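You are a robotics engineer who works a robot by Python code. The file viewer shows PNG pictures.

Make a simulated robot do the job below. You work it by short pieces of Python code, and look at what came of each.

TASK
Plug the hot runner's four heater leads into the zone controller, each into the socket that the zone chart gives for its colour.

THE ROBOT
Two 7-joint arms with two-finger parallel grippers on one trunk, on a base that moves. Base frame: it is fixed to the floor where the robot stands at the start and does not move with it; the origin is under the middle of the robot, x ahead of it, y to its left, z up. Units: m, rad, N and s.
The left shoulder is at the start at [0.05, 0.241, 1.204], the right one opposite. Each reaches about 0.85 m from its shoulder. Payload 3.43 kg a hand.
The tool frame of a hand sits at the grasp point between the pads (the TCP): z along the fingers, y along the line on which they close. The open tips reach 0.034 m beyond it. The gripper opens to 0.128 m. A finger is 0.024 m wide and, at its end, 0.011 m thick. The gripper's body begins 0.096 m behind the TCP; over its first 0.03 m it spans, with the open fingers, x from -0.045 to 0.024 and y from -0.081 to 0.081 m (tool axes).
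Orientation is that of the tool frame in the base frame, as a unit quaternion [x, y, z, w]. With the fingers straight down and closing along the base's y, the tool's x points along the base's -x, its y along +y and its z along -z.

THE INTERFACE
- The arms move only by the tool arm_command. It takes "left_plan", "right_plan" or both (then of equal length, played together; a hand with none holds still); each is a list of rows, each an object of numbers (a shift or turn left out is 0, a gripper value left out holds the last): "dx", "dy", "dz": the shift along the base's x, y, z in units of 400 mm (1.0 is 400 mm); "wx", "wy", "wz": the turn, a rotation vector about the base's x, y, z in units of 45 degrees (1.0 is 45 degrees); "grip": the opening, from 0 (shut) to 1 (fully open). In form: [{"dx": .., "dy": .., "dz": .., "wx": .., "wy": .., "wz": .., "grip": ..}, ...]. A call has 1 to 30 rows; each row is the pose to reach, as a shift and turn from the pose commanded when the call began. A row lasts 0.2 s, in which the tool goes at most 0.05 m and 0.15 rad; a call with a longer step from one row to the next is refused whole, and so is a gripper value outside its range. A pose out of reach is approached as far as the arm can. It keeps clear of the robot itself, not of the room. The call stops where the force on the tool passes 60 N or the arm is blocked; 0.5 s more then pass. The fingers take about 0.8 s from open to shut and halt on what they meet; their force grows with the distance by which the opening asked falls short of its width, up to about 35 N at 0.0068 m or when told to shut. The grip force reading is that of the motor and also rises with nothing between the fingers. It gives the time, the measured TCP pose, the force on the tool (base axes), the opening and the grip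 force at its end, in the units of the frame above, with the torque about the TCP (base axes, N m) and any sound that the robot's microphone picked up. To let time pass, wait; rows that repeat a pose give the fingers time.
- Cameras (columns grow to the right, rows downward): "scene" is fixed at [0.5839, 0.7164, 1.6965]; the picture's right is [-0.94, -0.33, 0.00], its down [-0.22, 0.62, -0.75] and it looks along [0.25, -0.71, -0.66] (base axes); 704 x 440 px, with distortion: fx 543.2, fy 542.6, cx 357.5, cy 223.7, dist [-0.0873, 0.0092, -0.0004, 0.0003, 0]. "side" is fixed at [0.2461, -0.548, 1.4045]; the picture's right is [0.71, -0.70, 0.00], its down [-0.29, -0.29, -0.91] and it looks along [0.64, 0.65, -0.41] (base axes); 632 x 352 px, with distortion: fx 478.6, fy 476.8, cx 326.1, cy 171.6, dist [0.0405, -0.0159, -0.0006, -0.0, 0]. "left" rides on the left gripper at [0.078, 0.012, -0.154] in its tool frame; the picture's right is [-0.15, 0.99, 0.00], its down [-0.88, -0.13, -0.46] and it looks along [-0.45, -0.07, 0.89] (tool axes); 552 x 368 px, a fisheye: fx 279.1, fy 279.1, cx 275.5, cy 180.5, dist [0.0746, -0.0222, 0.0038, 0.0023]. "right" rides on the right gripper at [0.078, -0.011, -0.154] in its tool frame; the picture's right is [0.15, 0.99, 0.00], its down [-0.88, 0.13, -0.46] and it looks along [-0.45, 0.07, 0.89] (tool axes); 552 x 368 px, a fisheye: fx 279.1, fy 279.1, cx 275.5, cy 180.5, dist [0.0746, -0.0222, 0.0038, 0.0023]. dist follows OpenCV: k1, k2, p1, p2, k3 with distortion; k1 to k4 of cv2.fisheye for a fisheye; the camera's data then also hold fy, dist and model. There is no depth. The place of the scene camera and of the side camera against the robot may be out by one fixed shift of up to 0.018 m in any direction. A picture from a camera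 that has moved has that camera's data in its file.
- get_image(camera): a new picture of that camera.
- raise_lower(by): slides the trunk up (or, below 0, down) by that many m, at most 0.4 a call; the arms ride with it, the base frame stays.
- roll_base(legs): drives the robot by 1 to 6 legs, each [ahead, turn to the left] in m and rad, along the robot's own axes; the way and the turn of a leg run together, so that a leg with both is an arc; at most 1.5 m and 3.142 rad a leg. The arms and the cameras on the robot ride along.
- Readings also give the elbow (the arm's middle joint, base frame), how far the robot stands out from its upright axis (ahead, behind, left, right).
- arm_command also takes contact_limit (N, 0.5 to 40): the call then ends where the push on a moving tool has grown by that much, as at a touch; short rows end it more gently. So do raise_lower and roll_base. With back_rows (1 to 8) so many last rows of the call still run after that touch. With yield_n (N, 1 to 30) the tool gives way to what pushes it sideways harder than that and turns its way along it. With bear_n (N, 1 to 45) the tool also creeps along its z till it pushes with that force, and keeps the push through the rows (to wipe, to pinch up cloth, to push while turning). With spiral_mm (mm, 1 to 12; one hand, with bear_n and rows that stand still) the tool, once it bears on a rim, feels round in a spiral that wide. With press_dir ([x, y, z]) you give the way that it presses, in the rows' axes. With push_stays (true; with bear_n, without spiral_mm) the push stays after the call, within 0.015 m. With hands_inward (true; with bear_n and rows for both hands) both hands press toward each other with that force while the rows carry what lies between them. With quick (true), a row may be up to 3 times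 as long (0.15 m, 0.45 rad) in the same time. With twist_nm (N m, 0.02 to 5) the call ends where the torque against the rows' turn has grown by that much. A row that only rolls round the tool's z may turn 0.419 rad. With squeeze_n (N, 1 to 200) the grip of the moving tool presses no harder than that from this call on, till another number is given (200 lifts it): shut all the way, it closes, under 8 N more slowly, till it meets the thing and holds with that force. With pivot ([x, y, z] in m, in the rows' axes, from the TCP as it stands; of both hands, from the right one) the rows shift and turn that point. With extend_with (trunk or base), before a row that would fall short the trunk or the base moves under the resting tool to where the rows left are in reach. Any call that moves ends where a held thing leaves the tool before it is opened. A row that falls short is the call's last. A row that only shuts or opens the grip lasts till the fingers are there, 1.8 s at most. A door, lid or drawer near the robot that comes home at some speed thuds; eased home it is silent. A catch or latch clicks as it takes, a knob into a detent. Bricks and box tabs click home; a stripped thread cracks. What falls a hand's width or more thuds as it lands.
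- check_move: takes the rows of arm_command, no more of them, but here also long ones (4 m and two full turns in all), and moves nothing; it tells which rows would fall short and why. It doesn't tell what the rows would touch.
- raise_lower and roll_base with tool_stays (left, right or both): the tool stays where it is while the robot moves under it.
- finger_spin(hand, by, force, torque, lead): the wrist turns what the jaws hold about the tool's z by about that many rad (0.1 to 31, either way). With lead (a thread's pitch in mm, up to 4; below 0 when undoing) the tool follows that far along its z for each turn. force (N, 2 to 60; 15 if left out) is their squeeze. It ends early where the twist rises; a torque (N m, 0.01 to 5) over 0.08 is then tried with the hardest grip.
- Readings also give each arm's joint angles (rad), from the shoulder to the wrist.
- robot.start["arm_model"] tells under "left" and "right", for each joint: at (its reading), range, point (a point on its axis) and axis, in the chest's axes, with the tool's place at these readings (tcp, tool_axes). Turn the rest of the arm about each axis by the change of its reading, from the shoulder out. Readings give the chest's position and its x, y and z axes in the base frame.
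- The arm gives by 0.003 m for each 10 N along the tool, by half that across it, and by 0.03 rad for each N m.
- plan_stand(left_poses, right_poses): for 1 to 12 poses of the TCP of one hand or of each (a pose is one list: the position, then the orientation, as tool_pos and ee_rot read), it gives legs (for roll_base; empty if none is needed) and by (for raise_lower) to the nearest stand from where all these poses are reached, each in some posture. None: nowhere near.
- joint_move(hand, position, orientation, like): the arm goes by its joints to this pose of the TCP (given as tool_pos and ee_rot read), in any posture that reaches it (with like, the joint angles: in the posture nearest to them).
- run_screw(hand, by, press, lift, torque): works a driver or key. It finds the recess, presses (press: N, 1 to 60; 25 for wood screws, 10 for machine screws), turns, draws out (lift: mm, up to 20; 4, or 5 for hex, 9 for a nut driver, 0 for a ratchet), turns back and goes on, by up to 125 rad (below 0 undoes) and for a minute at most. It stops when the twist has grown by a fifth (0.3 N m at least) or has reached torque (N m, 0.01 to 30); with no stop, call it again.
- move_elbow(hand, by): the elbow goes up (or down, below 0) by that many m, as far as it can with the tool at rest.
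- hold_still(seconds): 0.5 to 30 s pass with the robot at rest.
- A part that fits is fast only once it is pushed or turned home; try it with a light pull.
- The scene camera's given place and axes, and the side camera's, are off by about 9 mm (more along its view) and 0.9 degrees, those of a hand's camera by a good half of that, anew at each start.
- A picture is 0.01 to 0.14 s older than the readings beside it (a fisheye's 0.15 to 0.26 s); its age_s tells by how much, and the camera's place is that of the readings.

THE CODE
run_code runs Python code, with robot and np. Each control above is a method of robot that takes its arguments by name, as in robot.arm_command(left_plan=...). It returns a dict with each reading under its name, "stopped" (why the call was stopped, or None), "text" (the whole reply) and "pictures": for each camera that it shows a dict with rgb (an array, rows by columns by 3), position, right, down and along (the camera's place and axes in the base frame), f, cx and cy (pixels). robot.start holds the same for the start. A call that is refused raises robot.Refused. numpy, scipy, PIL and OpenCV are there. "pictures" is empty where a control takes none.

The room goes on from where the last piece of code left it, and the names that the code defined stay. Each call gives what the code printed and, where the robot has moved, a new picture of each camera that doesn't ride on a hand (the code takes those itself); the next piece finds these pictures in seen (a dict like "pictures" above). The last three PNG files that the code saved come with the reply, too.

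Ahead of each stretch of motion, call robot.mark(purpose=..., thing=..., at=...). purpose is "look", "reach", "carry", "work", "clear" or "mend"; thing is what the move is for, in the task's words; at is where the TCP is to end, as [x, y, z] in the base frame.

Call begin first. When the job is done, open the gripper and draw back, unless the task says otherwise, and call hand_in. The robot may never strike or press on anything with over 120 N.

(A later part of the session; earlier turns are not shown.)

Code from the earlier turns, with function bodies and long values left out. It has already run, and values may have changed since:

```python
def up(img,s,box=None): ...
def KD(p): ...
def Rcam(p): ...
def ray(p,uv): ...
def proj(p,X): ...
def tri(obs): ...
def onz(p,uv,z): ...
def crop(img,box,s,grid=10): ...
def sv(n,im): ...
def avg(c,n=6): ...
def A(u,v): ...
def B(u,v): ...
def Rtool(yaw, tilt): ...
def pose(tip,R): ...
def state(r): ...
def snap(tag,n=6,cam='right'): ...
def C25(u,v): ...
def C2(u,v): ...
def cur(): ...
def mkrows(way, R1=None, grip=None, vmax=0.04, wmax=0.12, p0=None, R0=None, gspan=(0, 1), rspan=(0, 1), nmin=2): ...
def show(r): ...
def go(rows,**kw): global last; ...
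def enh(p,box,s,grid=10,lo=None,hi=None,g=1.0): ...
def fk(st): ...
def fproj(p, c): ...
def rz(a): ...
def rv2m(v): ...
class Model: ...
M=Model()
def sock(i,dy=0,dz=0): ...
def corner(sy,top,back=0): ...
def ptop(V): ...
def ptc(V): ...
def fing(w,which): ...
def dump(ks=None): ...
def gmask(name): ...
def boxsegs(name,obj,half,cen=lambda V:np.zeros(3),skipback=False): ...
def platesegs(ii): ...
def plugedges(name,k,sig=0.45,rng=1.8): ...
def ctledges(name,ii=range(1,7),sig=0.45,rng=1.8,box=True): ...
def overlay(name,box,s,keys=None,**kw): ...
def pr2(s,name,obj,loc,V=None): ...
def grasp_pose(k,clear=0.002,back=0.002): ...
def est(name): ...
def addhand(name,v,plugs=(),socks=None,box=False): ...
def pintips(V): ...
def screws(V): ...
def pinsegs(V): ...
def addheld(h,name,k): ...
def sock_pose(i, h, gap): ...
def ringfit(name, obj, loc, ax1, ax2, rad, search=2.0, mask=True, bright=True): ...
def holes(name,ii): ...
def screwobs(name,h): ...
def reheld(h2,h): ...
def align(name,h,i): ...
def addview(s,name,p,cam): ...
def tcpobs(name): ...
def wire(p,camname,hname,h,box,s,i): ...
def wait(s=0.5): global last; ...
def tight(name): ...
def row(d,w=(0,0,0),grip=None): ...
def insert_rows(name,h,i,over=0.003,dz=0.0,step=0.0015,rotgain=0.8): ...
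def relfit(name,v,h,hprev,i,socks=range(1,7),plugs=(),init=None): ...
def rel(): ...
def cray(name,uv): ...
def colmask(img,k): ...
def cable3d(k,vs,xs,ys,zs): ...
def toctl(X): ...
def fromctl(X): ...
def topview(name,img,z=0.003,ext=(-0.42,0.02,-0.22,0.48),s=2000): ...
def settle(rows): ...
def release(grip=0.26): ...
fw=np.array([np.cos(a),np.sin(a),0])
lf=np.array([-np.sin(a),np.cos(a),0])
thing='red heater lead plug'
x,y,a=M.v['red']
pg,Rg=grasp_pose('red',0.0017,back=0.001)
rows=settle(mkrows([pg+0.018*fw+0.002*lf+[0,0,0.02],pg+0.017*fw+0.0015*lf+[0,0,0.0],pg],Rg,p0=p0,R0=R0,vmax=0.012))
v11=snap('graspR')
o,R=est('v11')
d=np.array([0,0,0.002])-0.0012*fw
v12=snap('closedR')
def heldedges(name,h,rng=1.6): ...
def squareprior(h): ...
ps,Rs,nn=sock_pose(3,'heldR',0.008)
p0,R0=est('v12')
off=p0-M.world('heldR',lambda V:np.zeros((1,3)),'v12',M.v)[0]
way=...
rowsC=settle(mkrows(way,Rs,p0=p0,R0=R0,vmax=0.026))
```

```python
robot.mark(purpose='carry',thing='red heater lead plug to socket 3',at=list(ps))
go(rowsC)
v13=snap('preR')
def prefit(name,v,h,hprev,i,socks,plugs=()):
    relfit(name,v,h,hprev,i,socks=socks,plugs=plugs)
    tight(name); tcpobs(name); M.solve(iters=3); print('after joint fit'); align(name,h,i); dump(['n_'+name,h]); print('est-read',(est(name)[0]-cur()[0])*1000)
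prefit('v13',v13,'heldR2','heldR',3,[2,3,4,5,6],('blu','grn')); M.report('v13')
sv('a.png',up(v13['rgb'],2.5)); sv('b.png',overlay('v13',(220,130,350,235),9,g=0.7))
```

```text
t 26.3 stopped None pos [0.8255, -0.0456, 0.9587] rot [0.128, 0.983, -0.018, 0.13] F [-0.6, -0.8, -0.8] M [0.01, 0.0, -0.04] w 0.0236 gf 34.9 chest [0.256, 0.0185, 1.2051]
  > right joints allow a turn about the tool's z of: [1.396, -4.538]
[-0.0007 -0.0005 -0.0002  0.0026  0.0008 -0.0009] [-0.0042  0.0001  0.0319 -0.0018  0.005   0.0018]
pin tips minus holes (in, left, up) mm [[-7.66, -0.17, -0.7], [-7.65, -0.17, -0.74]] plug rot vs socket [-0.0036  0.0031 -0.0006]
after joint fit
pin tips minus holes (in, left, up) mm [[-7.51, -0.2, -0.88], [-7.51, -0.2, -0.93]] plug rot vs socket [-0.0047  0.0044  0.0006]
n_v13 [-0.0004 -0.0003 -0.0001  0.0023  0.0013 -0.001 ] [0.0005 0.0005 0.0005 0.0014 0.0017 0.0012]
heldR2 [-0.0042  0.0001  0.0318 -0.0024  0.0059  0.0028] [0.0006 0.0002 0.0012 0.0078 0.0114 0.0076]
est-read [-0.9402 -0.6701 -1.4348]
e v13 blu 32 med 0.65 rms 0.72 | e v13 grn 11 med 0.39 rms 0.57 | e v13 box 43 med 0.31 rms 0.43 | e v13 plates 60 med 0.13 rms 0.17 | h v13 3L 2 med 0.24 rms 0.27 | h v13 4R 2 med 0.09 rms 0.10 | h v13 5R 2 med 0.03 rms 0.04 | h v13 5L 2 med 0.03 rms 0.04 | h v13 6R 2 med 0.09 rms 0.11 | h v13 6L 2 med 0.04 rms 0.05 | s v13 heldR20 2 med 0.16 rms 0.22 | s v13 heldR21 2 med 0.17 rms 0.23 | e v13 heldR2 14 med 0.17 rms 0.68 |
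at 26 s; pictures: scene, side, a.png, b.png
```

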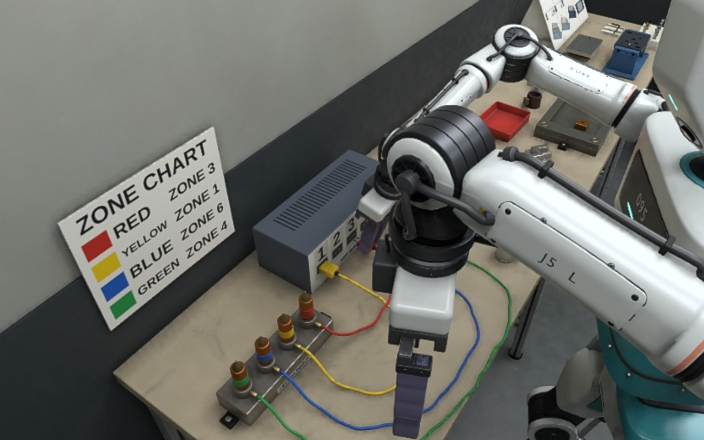

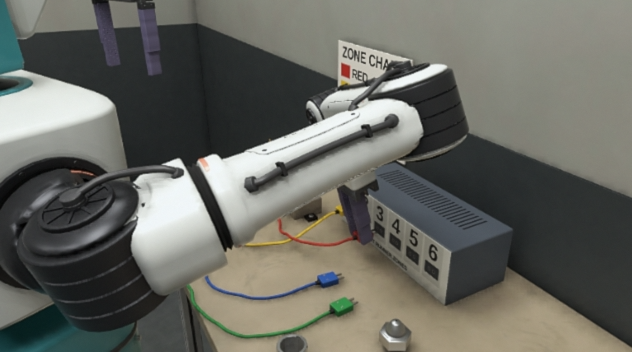

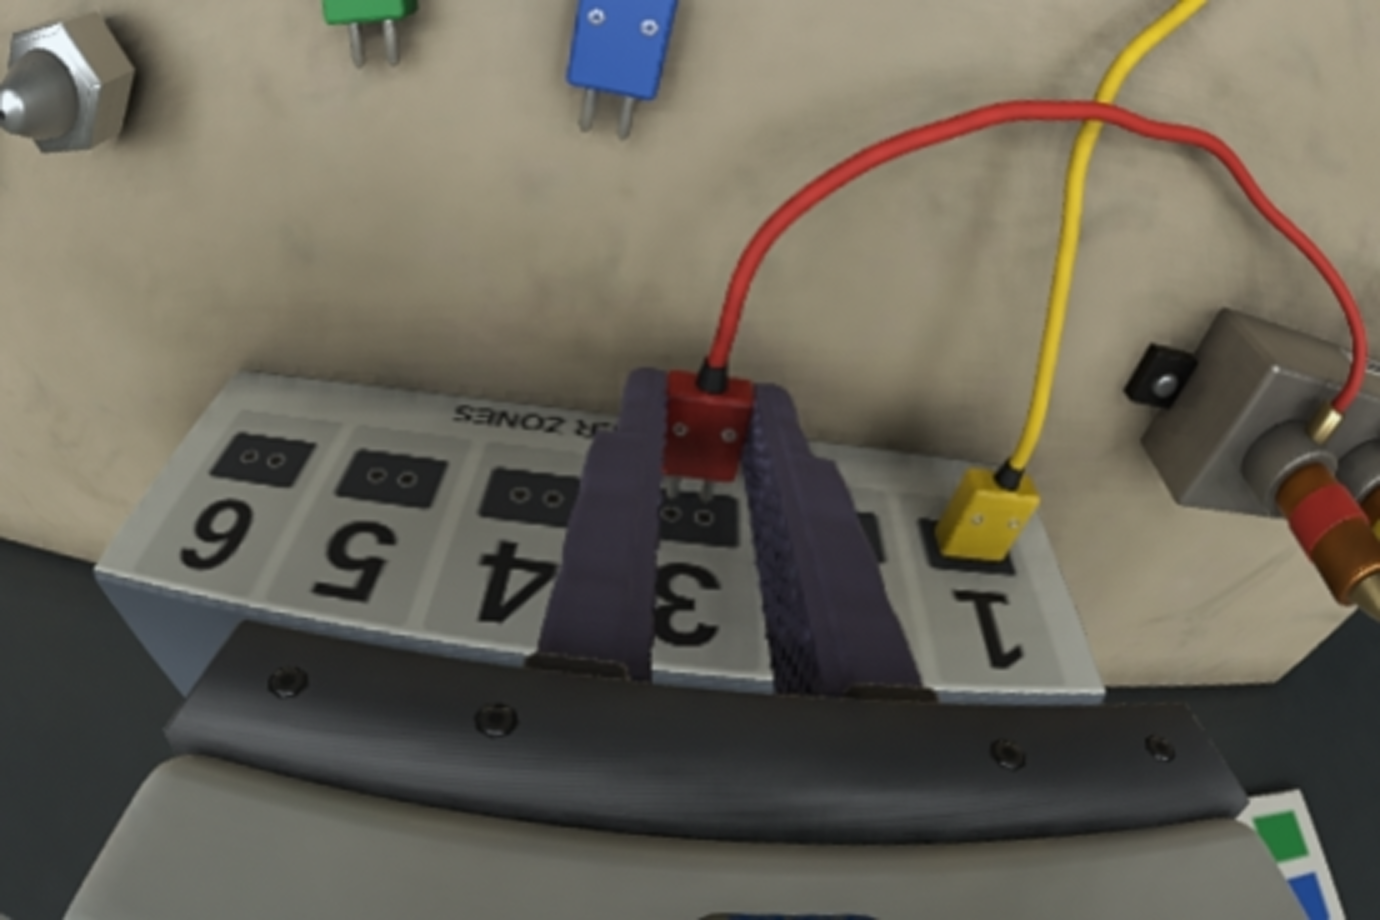

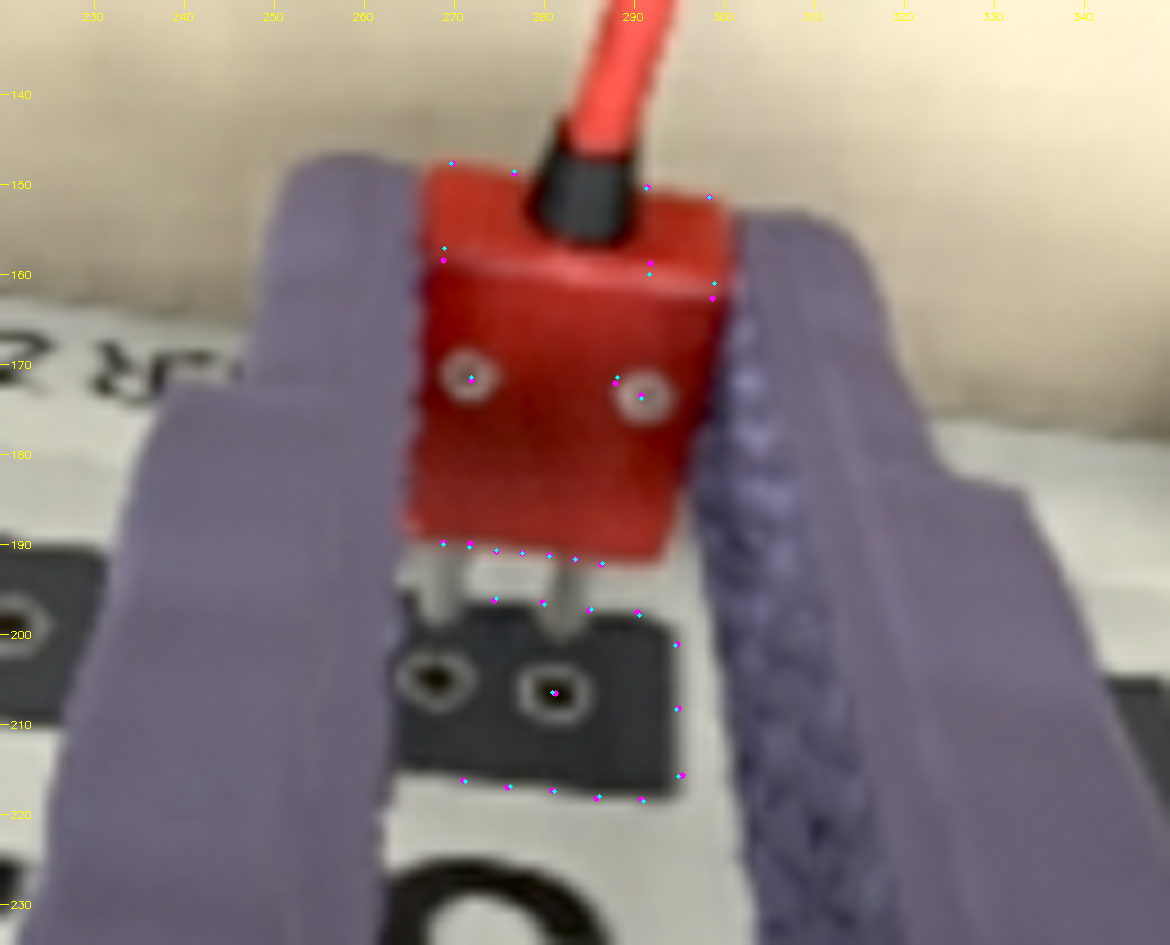

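```python
rows,nn,pend,gap=insert_rows('v13','heldR2',3,over=0.02,step=0.002)
pstart=cur()[0]
robot.mark(purpose='work',thing='red heater lead plug into socket 3',at=list(pend))
go(rows,contact_limit=26); rel()
v14=snap('homeR'); sv('a.png',enh(v14,(220,130,350,235),9,g=0.7))
relfit('v14',v14,'heldR3','heldR2',3,socks=[2,4,5,6])
```

```text
gap 0.0074065229306463295 lat [0.     0.0001 0.0008] w [ 0.0027 -0.0043 -0.0005] 22
t 30.8 stopped stopped in row 20 (right hand): the force on the tool changed by as much as was asked; the commanded pose now lies on the row's line, as far along as the tool got pos [0.8464, -0.0518, 0.96] rot [0.127, 0.985, -0.018, 0.114] F [-5.4, -0.8, 3.8] M [-0.07, -0.03, -0.02] w 0.0236 gf 34.4 chest [0.2555, 0.0186, 1.2043]
  > right joints allow a turn about the tool's z of: [1.571, -4.363]
  > heard: snap
  > stopped in row 20 (right hand): the force on the tool changed by as much as was asked; the commanded pose now lies on the row's line, as far along as the tool got
went (in,left,up) mm [21.7908 -0.6398  1.3   ] F [-5.0149 -2.1565  3.8   ] M [-0.06   -0.0469 -0.02  ]
[-0.0003 -0.0001  0.0002  0.0007  0.0021 -0.0024] [-0.0044  0.0002  0.0317 -0.0026  0.0175  0.003 ]
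pin tips minus holes (in, left, up) mm [[13.95, 0.65, -0.72], [13.92, 0.65, -0.78]] plug rot vs socket [-0.0062  0.0487  0.0022]
at 31 s; pictures: scene, side, a.png
```

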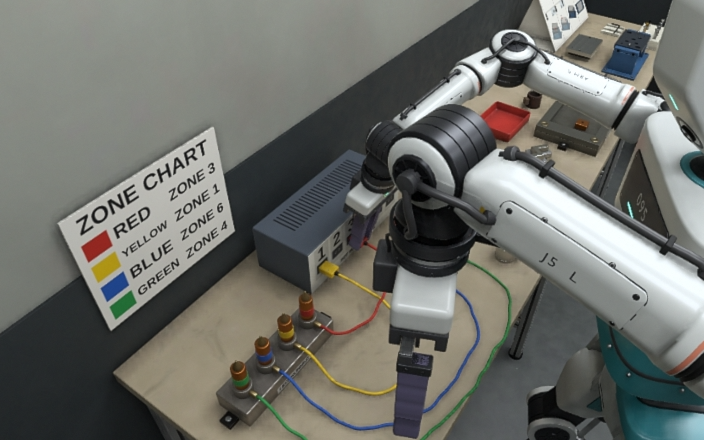

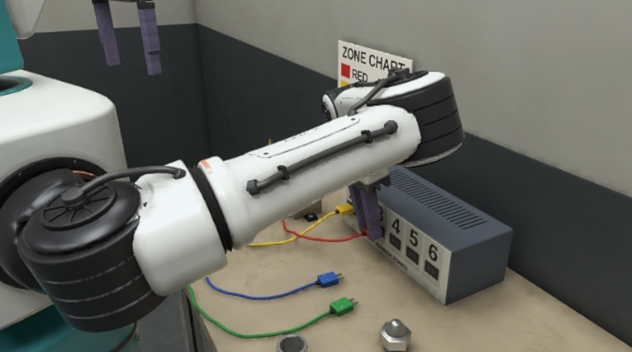

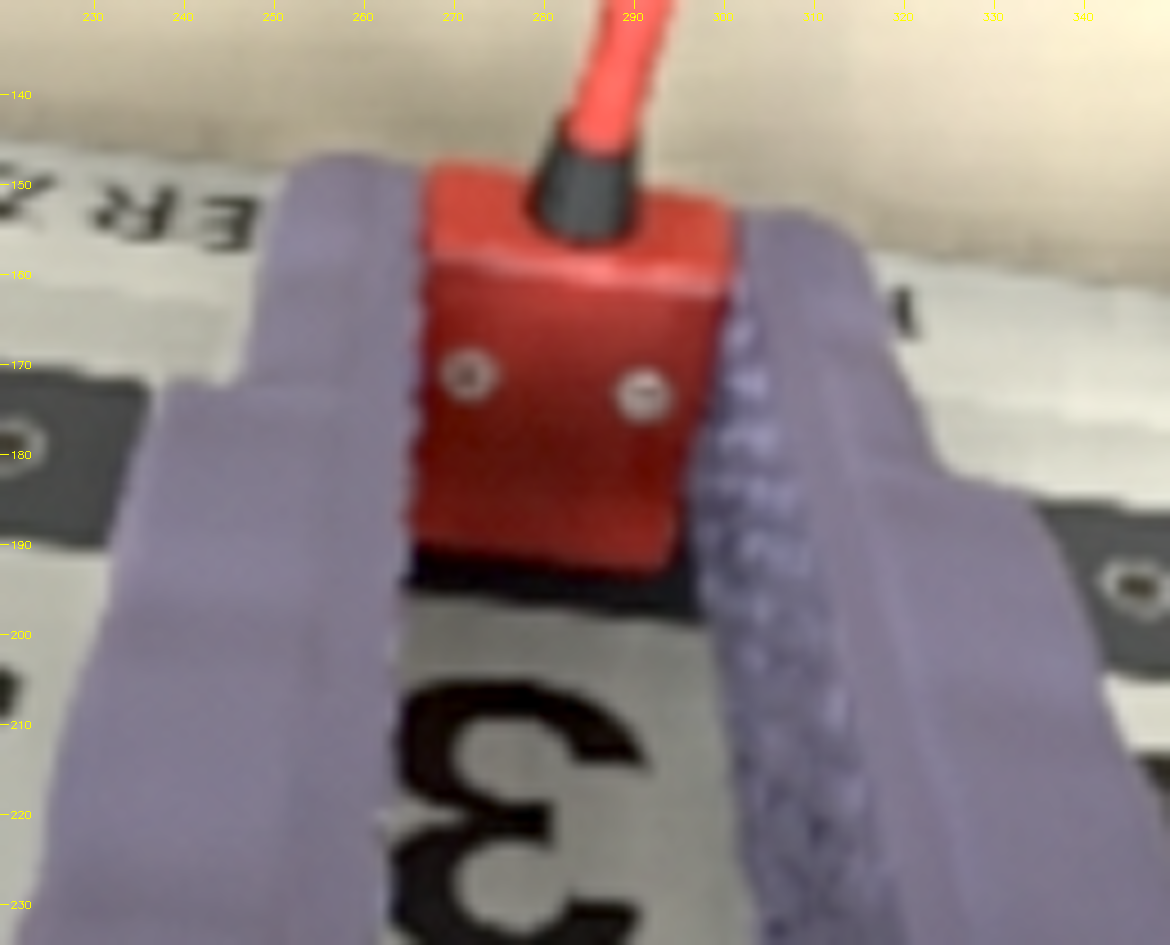

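```python
robot.mark(purpose='work',thing='red heater lead plug, light pull check',at=list(cur()[0]))
go([row(-nn*0.00125*k) for k in range(1,5)],contact_limit=11); rel()
v15=snap('pullR'); sv('a.png',enh(v15,(220,130,350,235),9,g=0.7))
relfit('v15',v15,'heldR4','heldR3',3,socks=[2,4,5,6])
L15=snap('x',cam='left'); sv('b.png',topview('L9',L15['rgb']))
```

```text
t 31.8 stopped None pos [0.8461, -0.0517, 0.9597] rot [0.13, 0.984, -0.018, 0.12] F [2.4, -1.5, 2.1] M [-0.08, -0.22, 0.0] w 0.0236 gf 34.9 chest [0.2557, 0.0195, 1.2048]
  > right joints allow a turn about the tool's z of: [1.571, -4.363]
went (in,left,up) mm [21.4752 -0.62    1.    ] F [ 2.7041 -0.8352  2.1   ] M [-0.021  -0.2332  0.    ]
[ 0.001  -0.0005 -0.0006  0.0035  0.0033 -0.0002] [-0.0045  0.0002  0.0317 -0.0028  0.0251  0.0032]
pin tips minus holes (in, left, up) mm [[14.04, 0.65, -0.75], [14.0, 0.65, -0.8]] plug rot vs socket [-0.0051  0.0468  0.0031]
at 32 s; pictures: scene, side, a.png, b.png
```

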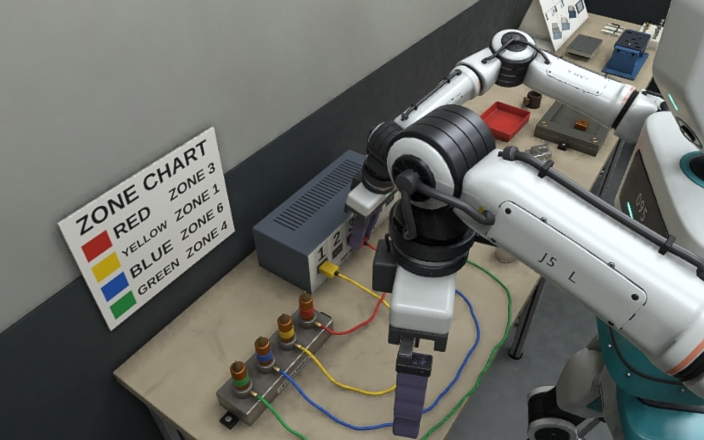

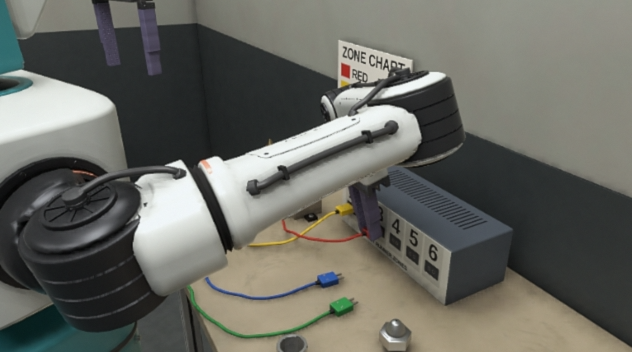

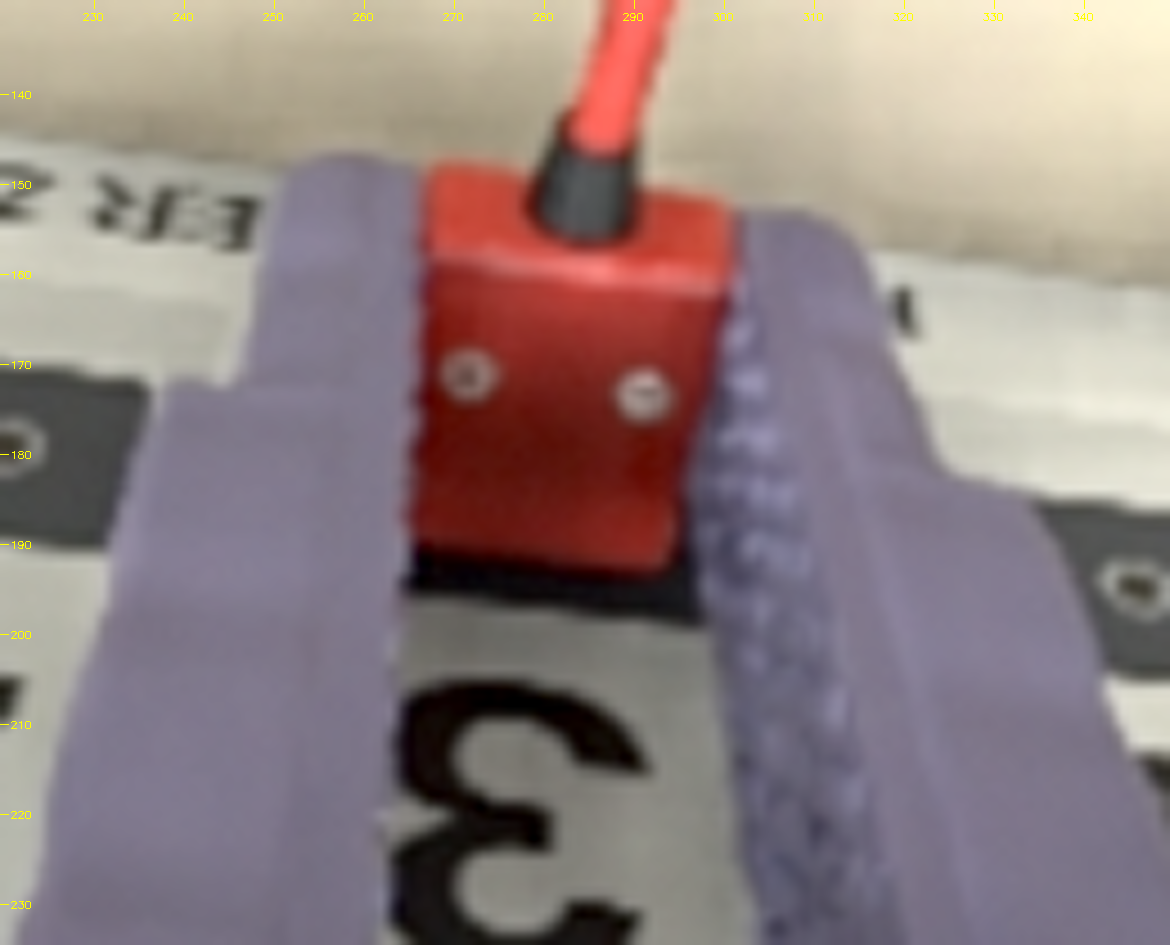

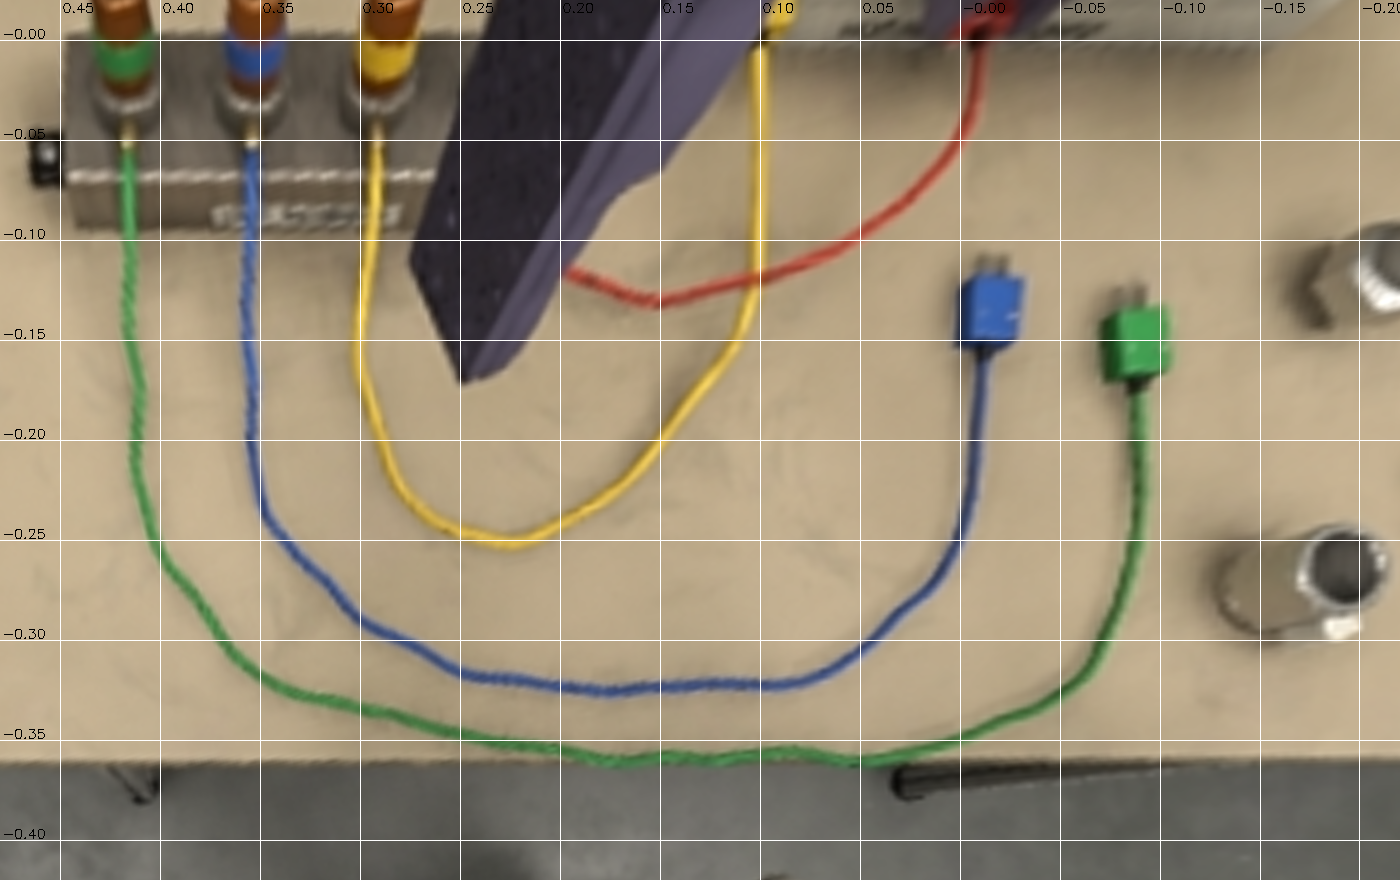

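```python
thing='red heater lead plug'
release(0.27)
def reach_rows(k,clear=0.004):
    pg,Rg=grasp_pose(k,clear,back=0.002); p0,R0=cur(); z0=R0.as_matrix()[:,2]
    rows=settle(mkrows([p0-z0*0.055,pg+[0,0,0.10],pg+[0,0,0.06],pg],Rg,vmax=0.026,rspan=(0.2,0.8)))
    return rows,pg,Rg
rows,pg,Rg=reach_rows('blu'); p0,R0=cur()
for r_ in rows: print(toctl(p0+0.4*np.array([r_['dx'],r_['dy'],r_['dz']])+0.034*R0.as_matrix()[:,2]))
print(robot.check_move(right_plan=rows)['text'])
thing='blue heater lead plug'
robot.mark(purpose='reach',thing=thing,at=list(pg))
go(rows)
def graspfit(name,v,k,others):
    addhand(name,v,others+(k,)); screwobs(name,k); M.solve(free=['n_'+name],iters=3); M.report(name)
    x,y,a=M.v[k]; o,R=est(name); print('tip in plug frame',(o+R.apply([0,0,0.034])-[x,y,M.v['zt'][0]])@rz(a),'est-read',o-cur()[0],'rot err',(R*Rg.inv()).as_rotvec())
v16=snap('graspB'); graspfit('v16',v16,'blu',('grn',))
sv('a.png',up(v16['rgb'],2.5))
```

```text
t 33.0 stopped None pos [0.8462, -0.0518, 0.9597] rot [0.129, 0.984, -0.017, 0.12] F [-0.8, 0.1, 0.5] M [-0.01, -0.01, 0.0] w 0.0348 gf 0.2 chest [0.2556, 0.0196, 1.2048]
  > right joints allow a turn about the tool's z of: [1.571, -4.363]
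[[-0.0213  0.0249  0.0499]]
[[-0.0263  0.0241  0.0596]]
[[-0.0374  0.0212  0.0714]]
[[-0.0548  0.0162  0.0814]]
[[-0.0764  0.0095  0.0871]]
[[-0.1     0.0018  0.0866]]
[[-0.1215 -0.0053  0.0769]]
[[-0.1347 -0.0097  0.0583]]
[[-0.1392 -0.0113  0.0383]]
[[-0.1402 -0.0116  0.0218]]
[[-0.1403 -0.0116  0.0109]]
[[-0.1403 -0.0116  0.0069]]
[[-0.1403 -0.0116  0.0069]]
every row is in reach
t 35.7 stopped None pos [0.7188, -0.0543, 0.9184] rot [0.166, 0.978, -0.021, 0.123] F [0.5, 0.8, 0.2] M [0.02, -0.03, 0.03] w 0.0348 gf 0.0 chest [0.2557, 0.0196, 1.2045]
  > right joints allow a turn about the tool's z of: [1.047, -4.887]
e v16 grn 51 med 0.19 rms 0.39 | e v16 blu 41 med 0.24 rms 0.51 | s v16 blu0 2 med 0.08 rms 0.09 | s v16 blu1 2 med 0.37 rms 0.38 | 
tip in plug frame [-0.0067  0.0008  0.0075] est-read [-0.0019  0.0001  0.0026] rot err [0.0012 0.0114 0.007 ]
at 36 s; pictures: scene, side, a.png
```

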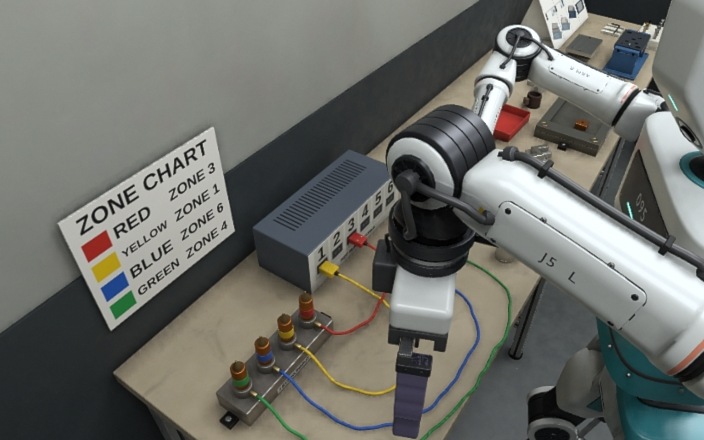

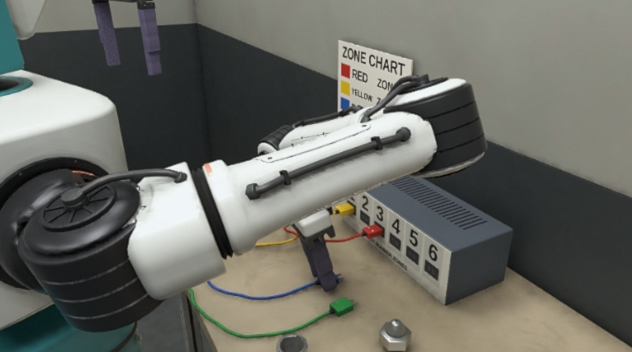

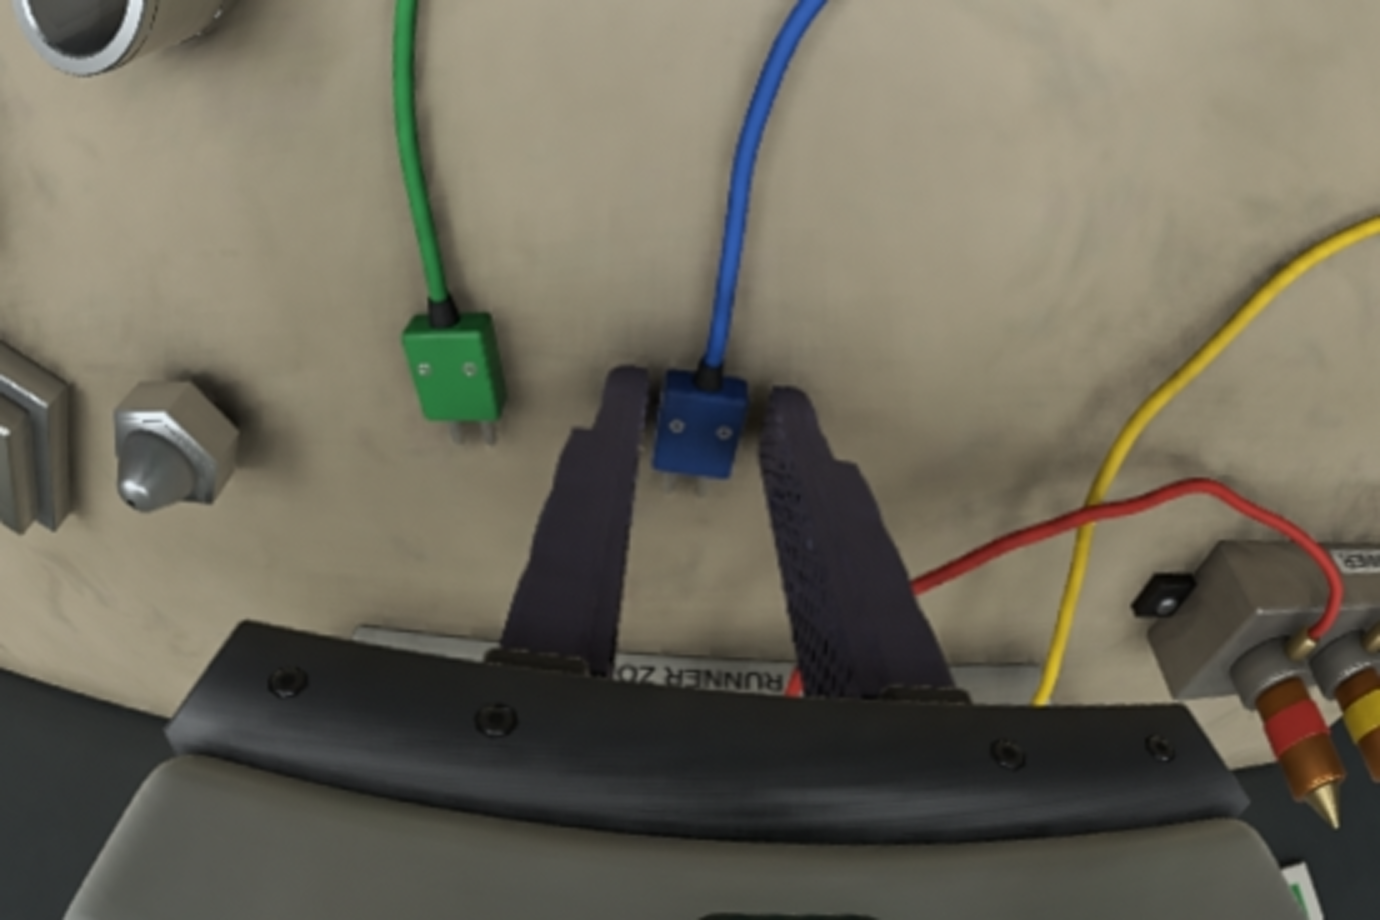

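```python
def grasp_close(name,k,others,hname):
    global v_closed
    ctledges(name,[],rng=2.5) if False else M.edges('e %s box'%name,name,'ctl',lambda V:np.array([[[0,-V['cd'][0],0],[0,V['cd'][0],0]]]),sig=0.6,step=6,rng=2.0)
    tight(name); M.solve(free=['n_'+name],iters=3)
    x,y,a=M.v[k]; o,R=est(name); print('tip in plug frame',(o+R.apply([0,0,0.034])-[x,y,M.v['zt'][0]])@rz(a),'est-read',o-cur()[0])
    pg,Rg=grasp_pose(k,0.002); d=pg-o; w=(Rg*R.inv()).as_rotvec(); print(d,w)
    robot.mark(purpose='reach',thing=thing,at=list(pg))
    go([row(d*0.6,w*0.6),row(d,w,grip=0.23),row(d,w,grip=0.0)])
    nm=name+'c'; v_closed=snap(nm); addhand(nm,v_closed,others); tight(nm)
    M.edges('e %s box'%nm,nm,'ctl',lambda V:np.array([[[0,-V['cd'][0],0],[0,V['cd'][0],0]]]),sig=0.6,step=6,rng=2.0)
    addheld(hname,nm,k); squareprior(hname)
    for it in range(3): heldedges(nm,hname,rng=2.5 if it==0 else 1.6); M.solve(free=[hname,'n_'+nm],iters=3)
    screwobs(nm,hname); M.solve(free=[hname,'n_'+nm],iters=3); dump([hname,'n_'+nm]); M.report(nm)
    sv('b.png',overlay(nm,(220,120,350,215),9)); return nm
nm=grasp_close('v16','blu',('grn',),'heldB')
o1,d1=cray('scene',A(1015,296)); o2,d2=cray('side',B(941,803)); t=np.linalg.lstsq(np.c_[d1[0],-d2[0]],o2-o1,rcond=None)[0]; print('nut tip',toctl(o1+t[0]*d1[0]))
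```

```text
tip in plug frame [-0.0065  0.0007  0.0073] est-read [-0.0018  0.      0.0023]
[ 0.0036 -0.0022 -0.0023] [-0.0005 -0.0122 -0.007 ]
t 37.3 stopped None pos [0.7224, -0.0563, 0.9154] rot [0.171, 0.977, -0.022, 0.127] F [-0.3, 0.6, -0.1] M [0.02, 0.01, 0.0] w 0.0236 gf 35.2 chest [0.2556, 0.0196, 1.2045]
  > right joints allow a turn about the tool's z of: [1.047, -4.887]
heldB [-0.0022  0.0001  0.0316 -0.0002 -0.0034  0.0013] [0.0002 0.0002 0.0005 0.0055 0.0068 0.0056]
n_v16c [-0.001  -0.001  -0.0002 -0.0004  0.0038 -0.0009] [0.0004 0.0004 0.0005 0.0018 0.0017 0.002 ]
e v16c grn 55 med 0.20 rms 0.41 | e v16c box 6 med 0.13 rms 0.23 | e v16c heldB 15 med 0.21 rms 0.30 | s v16c heldB0 2 med 0.12 rms 0.13 | s v16c heldB1 2 med 0.20 rms 0.26 | 
nut tip [[-0.1273 -0.1921  0.0474]]
at 37 s; pictures: scene, side, b.png
```

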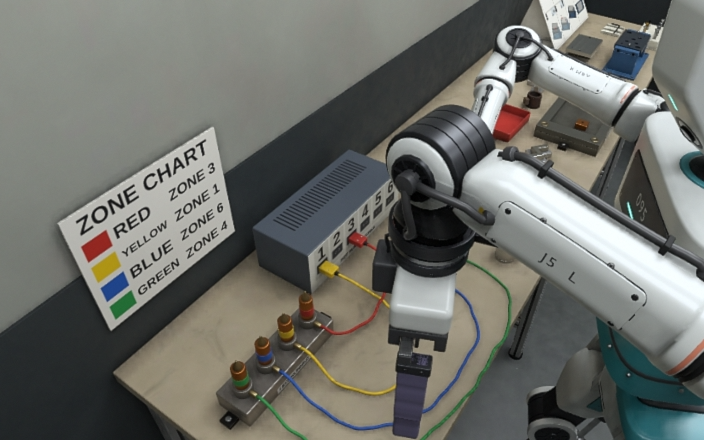

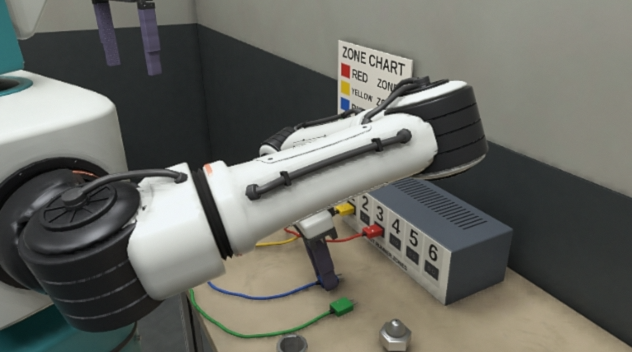

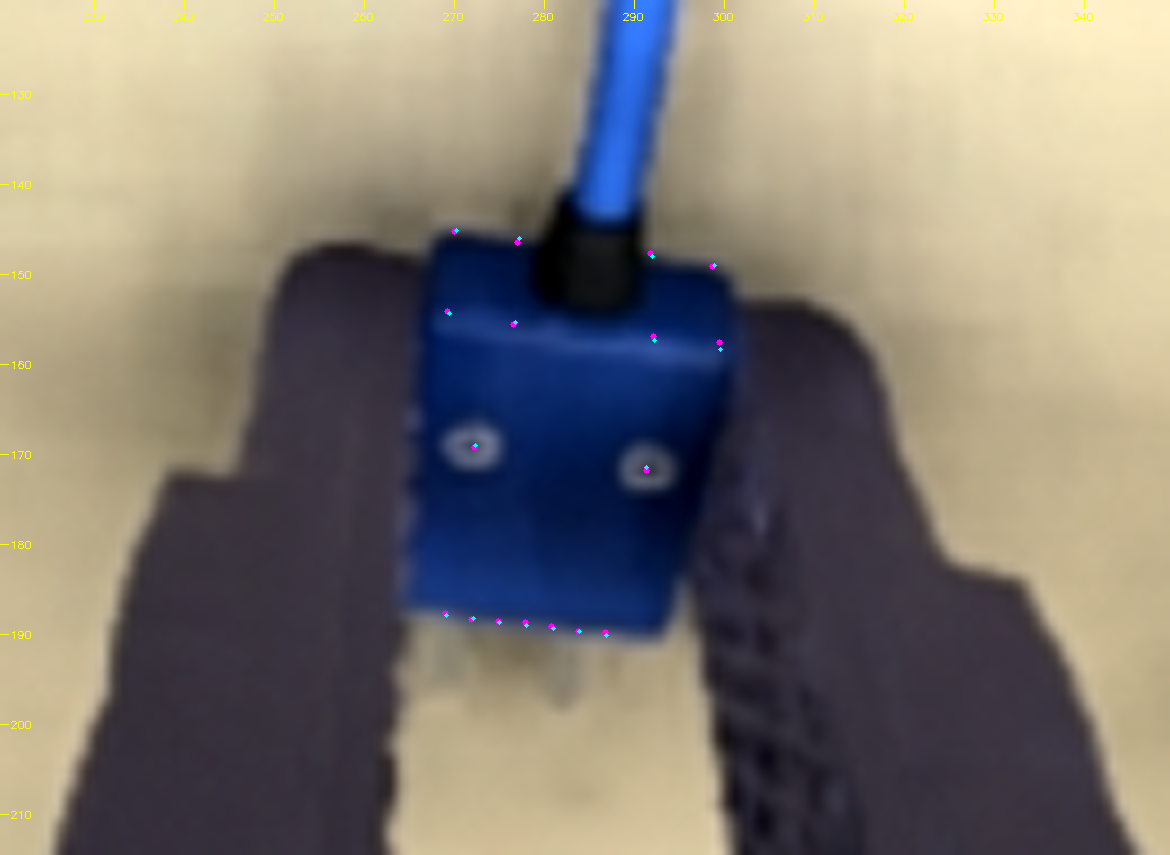

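```python
def carry_rows(nm,h,i,ctrl,vmax=0.026):
    ps,Rs,nn=sock_pose(i,h,0.008); p0,R0=est(nm)
    off=p0-M.world(h,lambda V:np.zeros((1,3)),nm,M.v)[0]
    rows=settle(mkrows([fromctl(q)+off for q in ctrl]+[ps],Rs,p0=p0,R0=R0,vmax=vmax,rspan=(0.1,0.8)))
    for r_ in rows: print(toctl(p0+0.4*np.array([r_['dx'],r_['dy'],r_['dz']])-off))
    print(robot.check_move(right_plan=rows)['text']); return rows,ps
rowsC,ps=carry_rows(nm,'heldB',6,[(-0.13,-0.015,0.05),(-0.055,-0.02,0.055),(-0.05,-0.07,0.052),(-0.062,-0.125,0.049)])
robot.mark(purpose='carry',thing='blue heater lead plug to socket 6',at=list(ps))
go(rowsC)
v18=snap('preB')
prefit('v18',v18,'heldB2','heldB',6,[2,4,5,6]); M.report('v18')
sv('a.png',up(v18['rgb'],2.5)); sv('b.png',overlay('v18',(220,130,350,235),9,g=0.7))
```

```text
[[-0.1369 -0.013   0.0097]]
[[-0.1318 -0.0139  0.0201]]
[[-0.1196 -0.0167  0.0321]]
[[-0.1017 -0.0234  0.0419]]
[[-0.0826 -0.0364  0.0481]]
[[-0.0675 -0.0559  0.0507]]
[[-0.0587 -0.0781  0.0509]]
[[-0.054  -0.0992  0.0501]]
[[-0.0498 -0.116   0.049 ]]
[[-0.043  -0.1252  0.0481]]
[[-0.0389 -0.1263  0.0479]]
[[-0.0389 -0.1263  0.0479]]
every row is in reach
t 39.8 stopped None pos [0.7877, -0.1933, 0.9578] rot [0.131, 0.983, -0.014, 0.13] F [-0.5, 0.7, -0.2] M [0.04, -0.01, -0.01] w 0.0236 gf 34.9 chest [0.2557, 0.0197, 1.205]
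  > right joints allow a turn about the tool's z of: [1.571, -4.363]
[ 0.0009  0.0013 -0.0015 -0.0007  0.0047 -0.0059] [-0.0023  0.0001  0.0316 -0.0003  0.0113  0.0016]
pin tips minus holes (in, left, up) mm [[-8.34, -1.24, -1.04], [-8.25, -1.24, -1.01]] plug rot vs socket [ 0.0034  0.0108 -0.0077]
after joint fit
pin tips minus holes (in, left, up) mm [[-8.44, -1.32, -0.99], [-8.37, -1.32, -0.93]] plug rot vs socket [ 0.0056  0.0125 -0.0064]
n_v18 [ 0.0009  0.0007 -0.0017  0.0016  0.0031 -0.0033] [0.0005 0.0006 0.0005 0.0015 0.0018 0.0015]
heldB2 [-0.0023  0.0001  0.0317 -0.0008  0.014   0.0017] [0.0005 0.0002 0.0011 0.0078 0.0107 0.0076]
est-read [-0.4243  0.3295 -0.3364]
e v18 box 37 med 0.20 rms 0.36 | e v18 plates 42 med 0.15 rms 0.16 | h v18 2R 2 med 0.16 rms 0.18 | h v18 2L 2 med 0.11 rms 0.12 | h v18 4R 2 med 0.16 rms 0.17 | h v18 4L 2 med 0.17 rms 0.17 | h v18 6R 2 med 0.12 rms 0.12 | h v18 6L 2 med 0.06 rms 0.07 | s v18 heldB20 2 med 0.10 rms 0.11 | s v18 heldB21 2 med 0.11 rms 0.12 | e v18 heldB2 15 med 0.18 rms 0.72 |
at 40 s; pictures: scene, side, a.png, b.png
```

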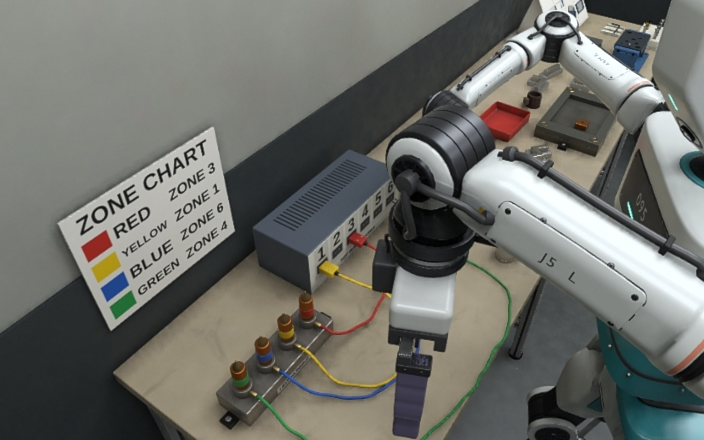

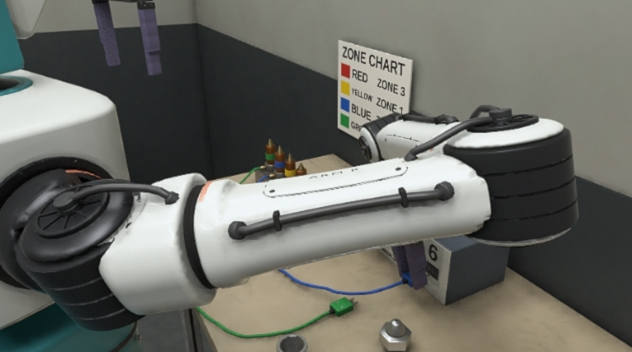

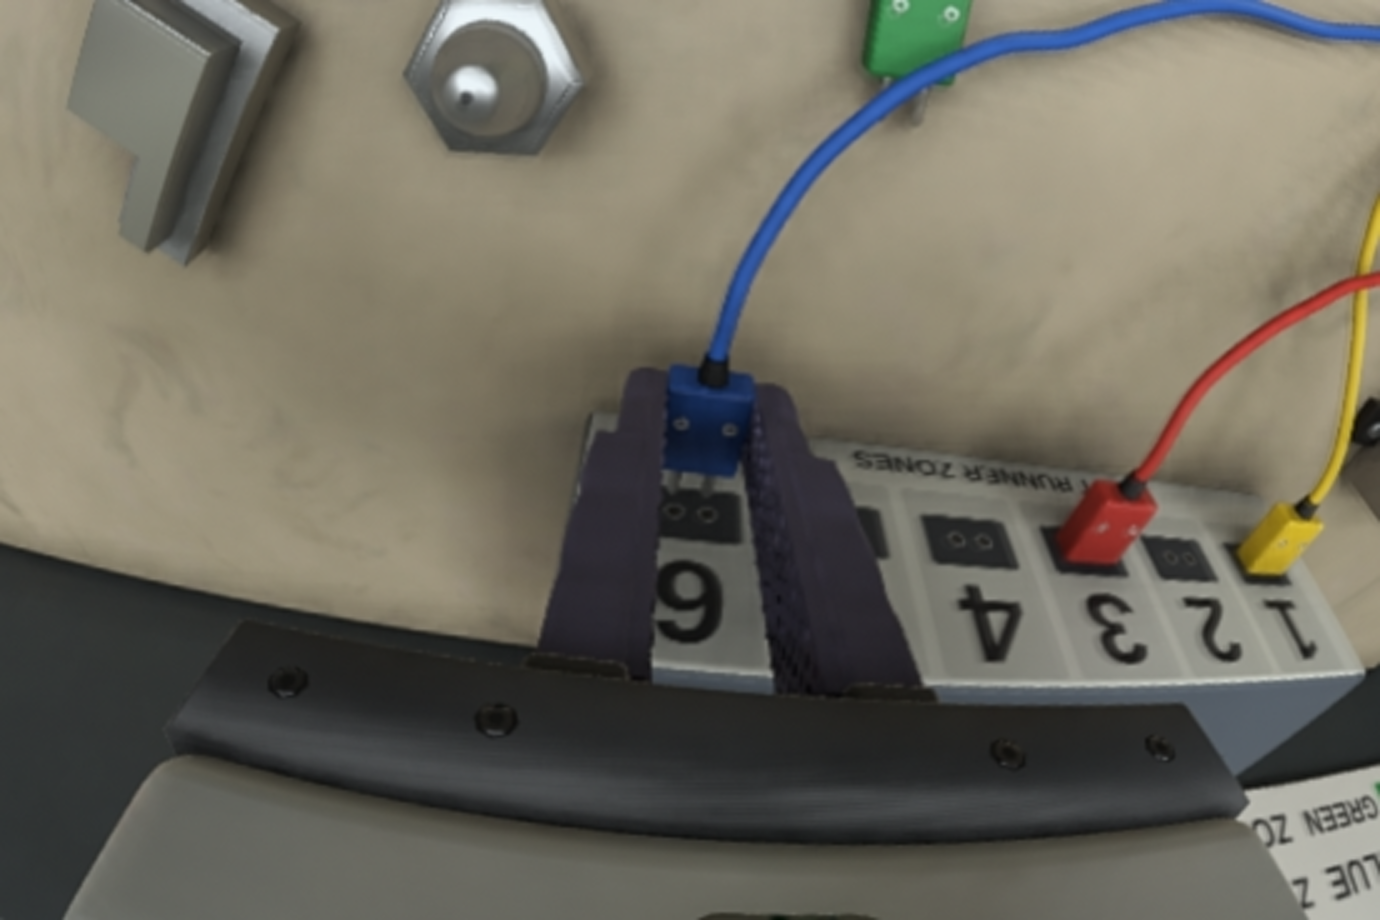

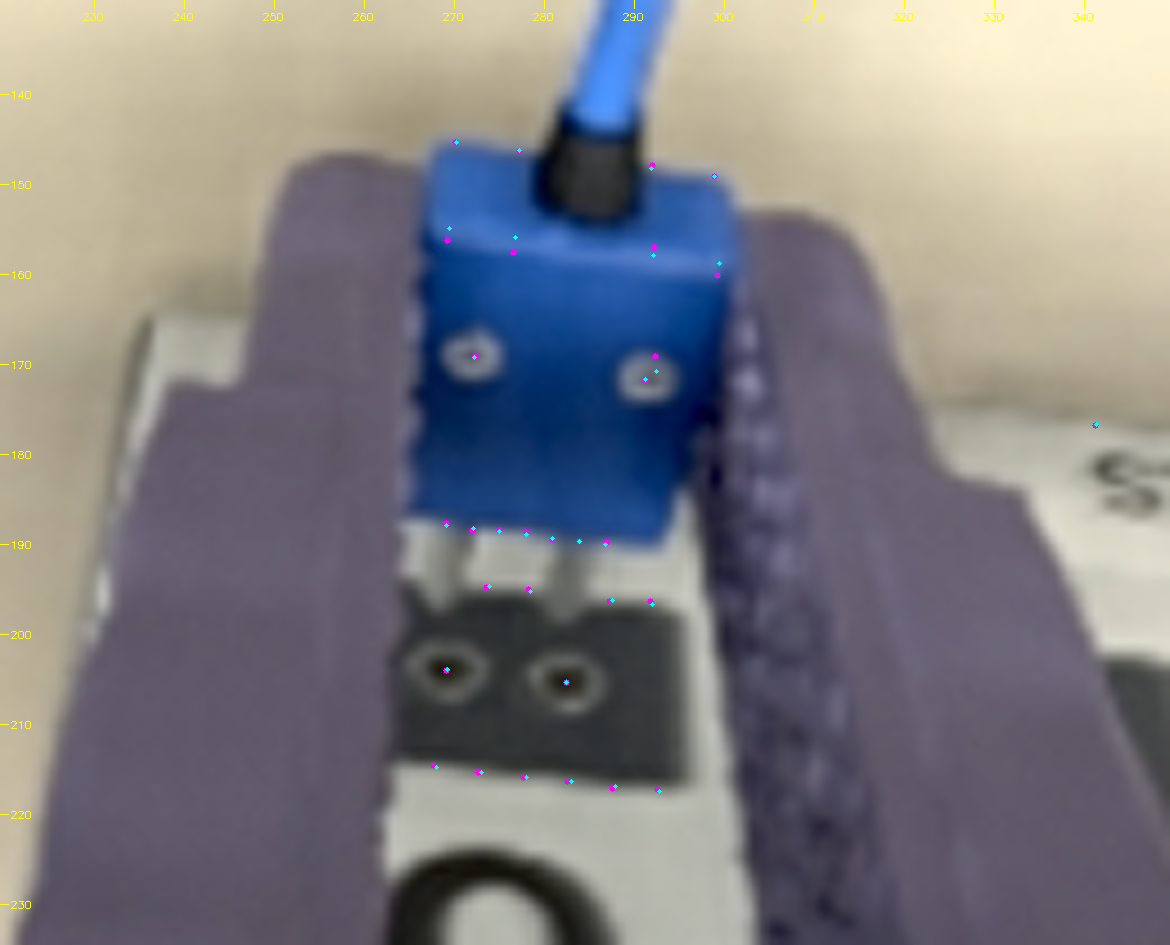

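```python
def push_home(name,h,i,what):
    global pstart,nn
    rows,nn,pend,gap=insert_rows(name,h,i,over=0.02,step=0.002)
    lf=np.array([-nn[1],nn[0],0])*0.0004/0.4
    for r_ in rows: r_['dx']+=float(lf[0]); r_['dy']+=float(lf[1])
    pstart=cur()[0]
    robot.mark(purpose='work',thing=what,at=list(pend))
    go(rows,contact_limit=26); rel()
push_home('v18','heldB2',6,'blue heater lead plug into socket 6')
v19=snap('homeB'); sv('a.png',enh(v19,(220,130,350,235),9,g=0.7))
relfit('v19',v19,'heldB3','heldB2',6,socks=[2,4,5])
```

```text
gap 0.008106229524412936 lat [0.0003 0.0012 0.0006] w [-0.0069 -0.0086  0.0051] 22
t 44.4 stopped stopped in row 19 (right hand): the force on the tool changed by as much as was asked; the commanded pose now lies on the row's line, as far along as the tool got pos [0.8095, -0.197, 0.9599] rot [0.126, 0.984, -0.017, 0.128] F [-5.8, 0.1, 2.8] M [-0.03, 0.12, -0.03] w 0.0236 gf 35.0 chest [0.2566, 0.0185, 1.2064]
  > right joints allow a turn about the tool's z of: [1.571, -4.189]
  > heard: snap
  > stopped in row 19 (right hand): the force on the tool changed by as much as was asked; the commanded pose now lies on the row's line, as far along as the tool got
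went (in,left,up) mm [22.0232  1.9767  2.1   ] F [-5.634  -1.3811  2.8   ] M [-0.0596  0.1084 -0.03  ]
[-0.0003  0.0001 -0.0009 -0.002   0.0024 -0.0058] [-0.0024  0.0002  0.0316 -0.0012  0.0204  0.0021]
pin tips minus holes (in, left, up) mm [[12.93, 0.1, 0.57], [12.96, 0.1, 0.49]] plug rot vs socket [-0.0076  0.0236 -0.0025]
at 44 s; pictures: scene, side, a.png
```

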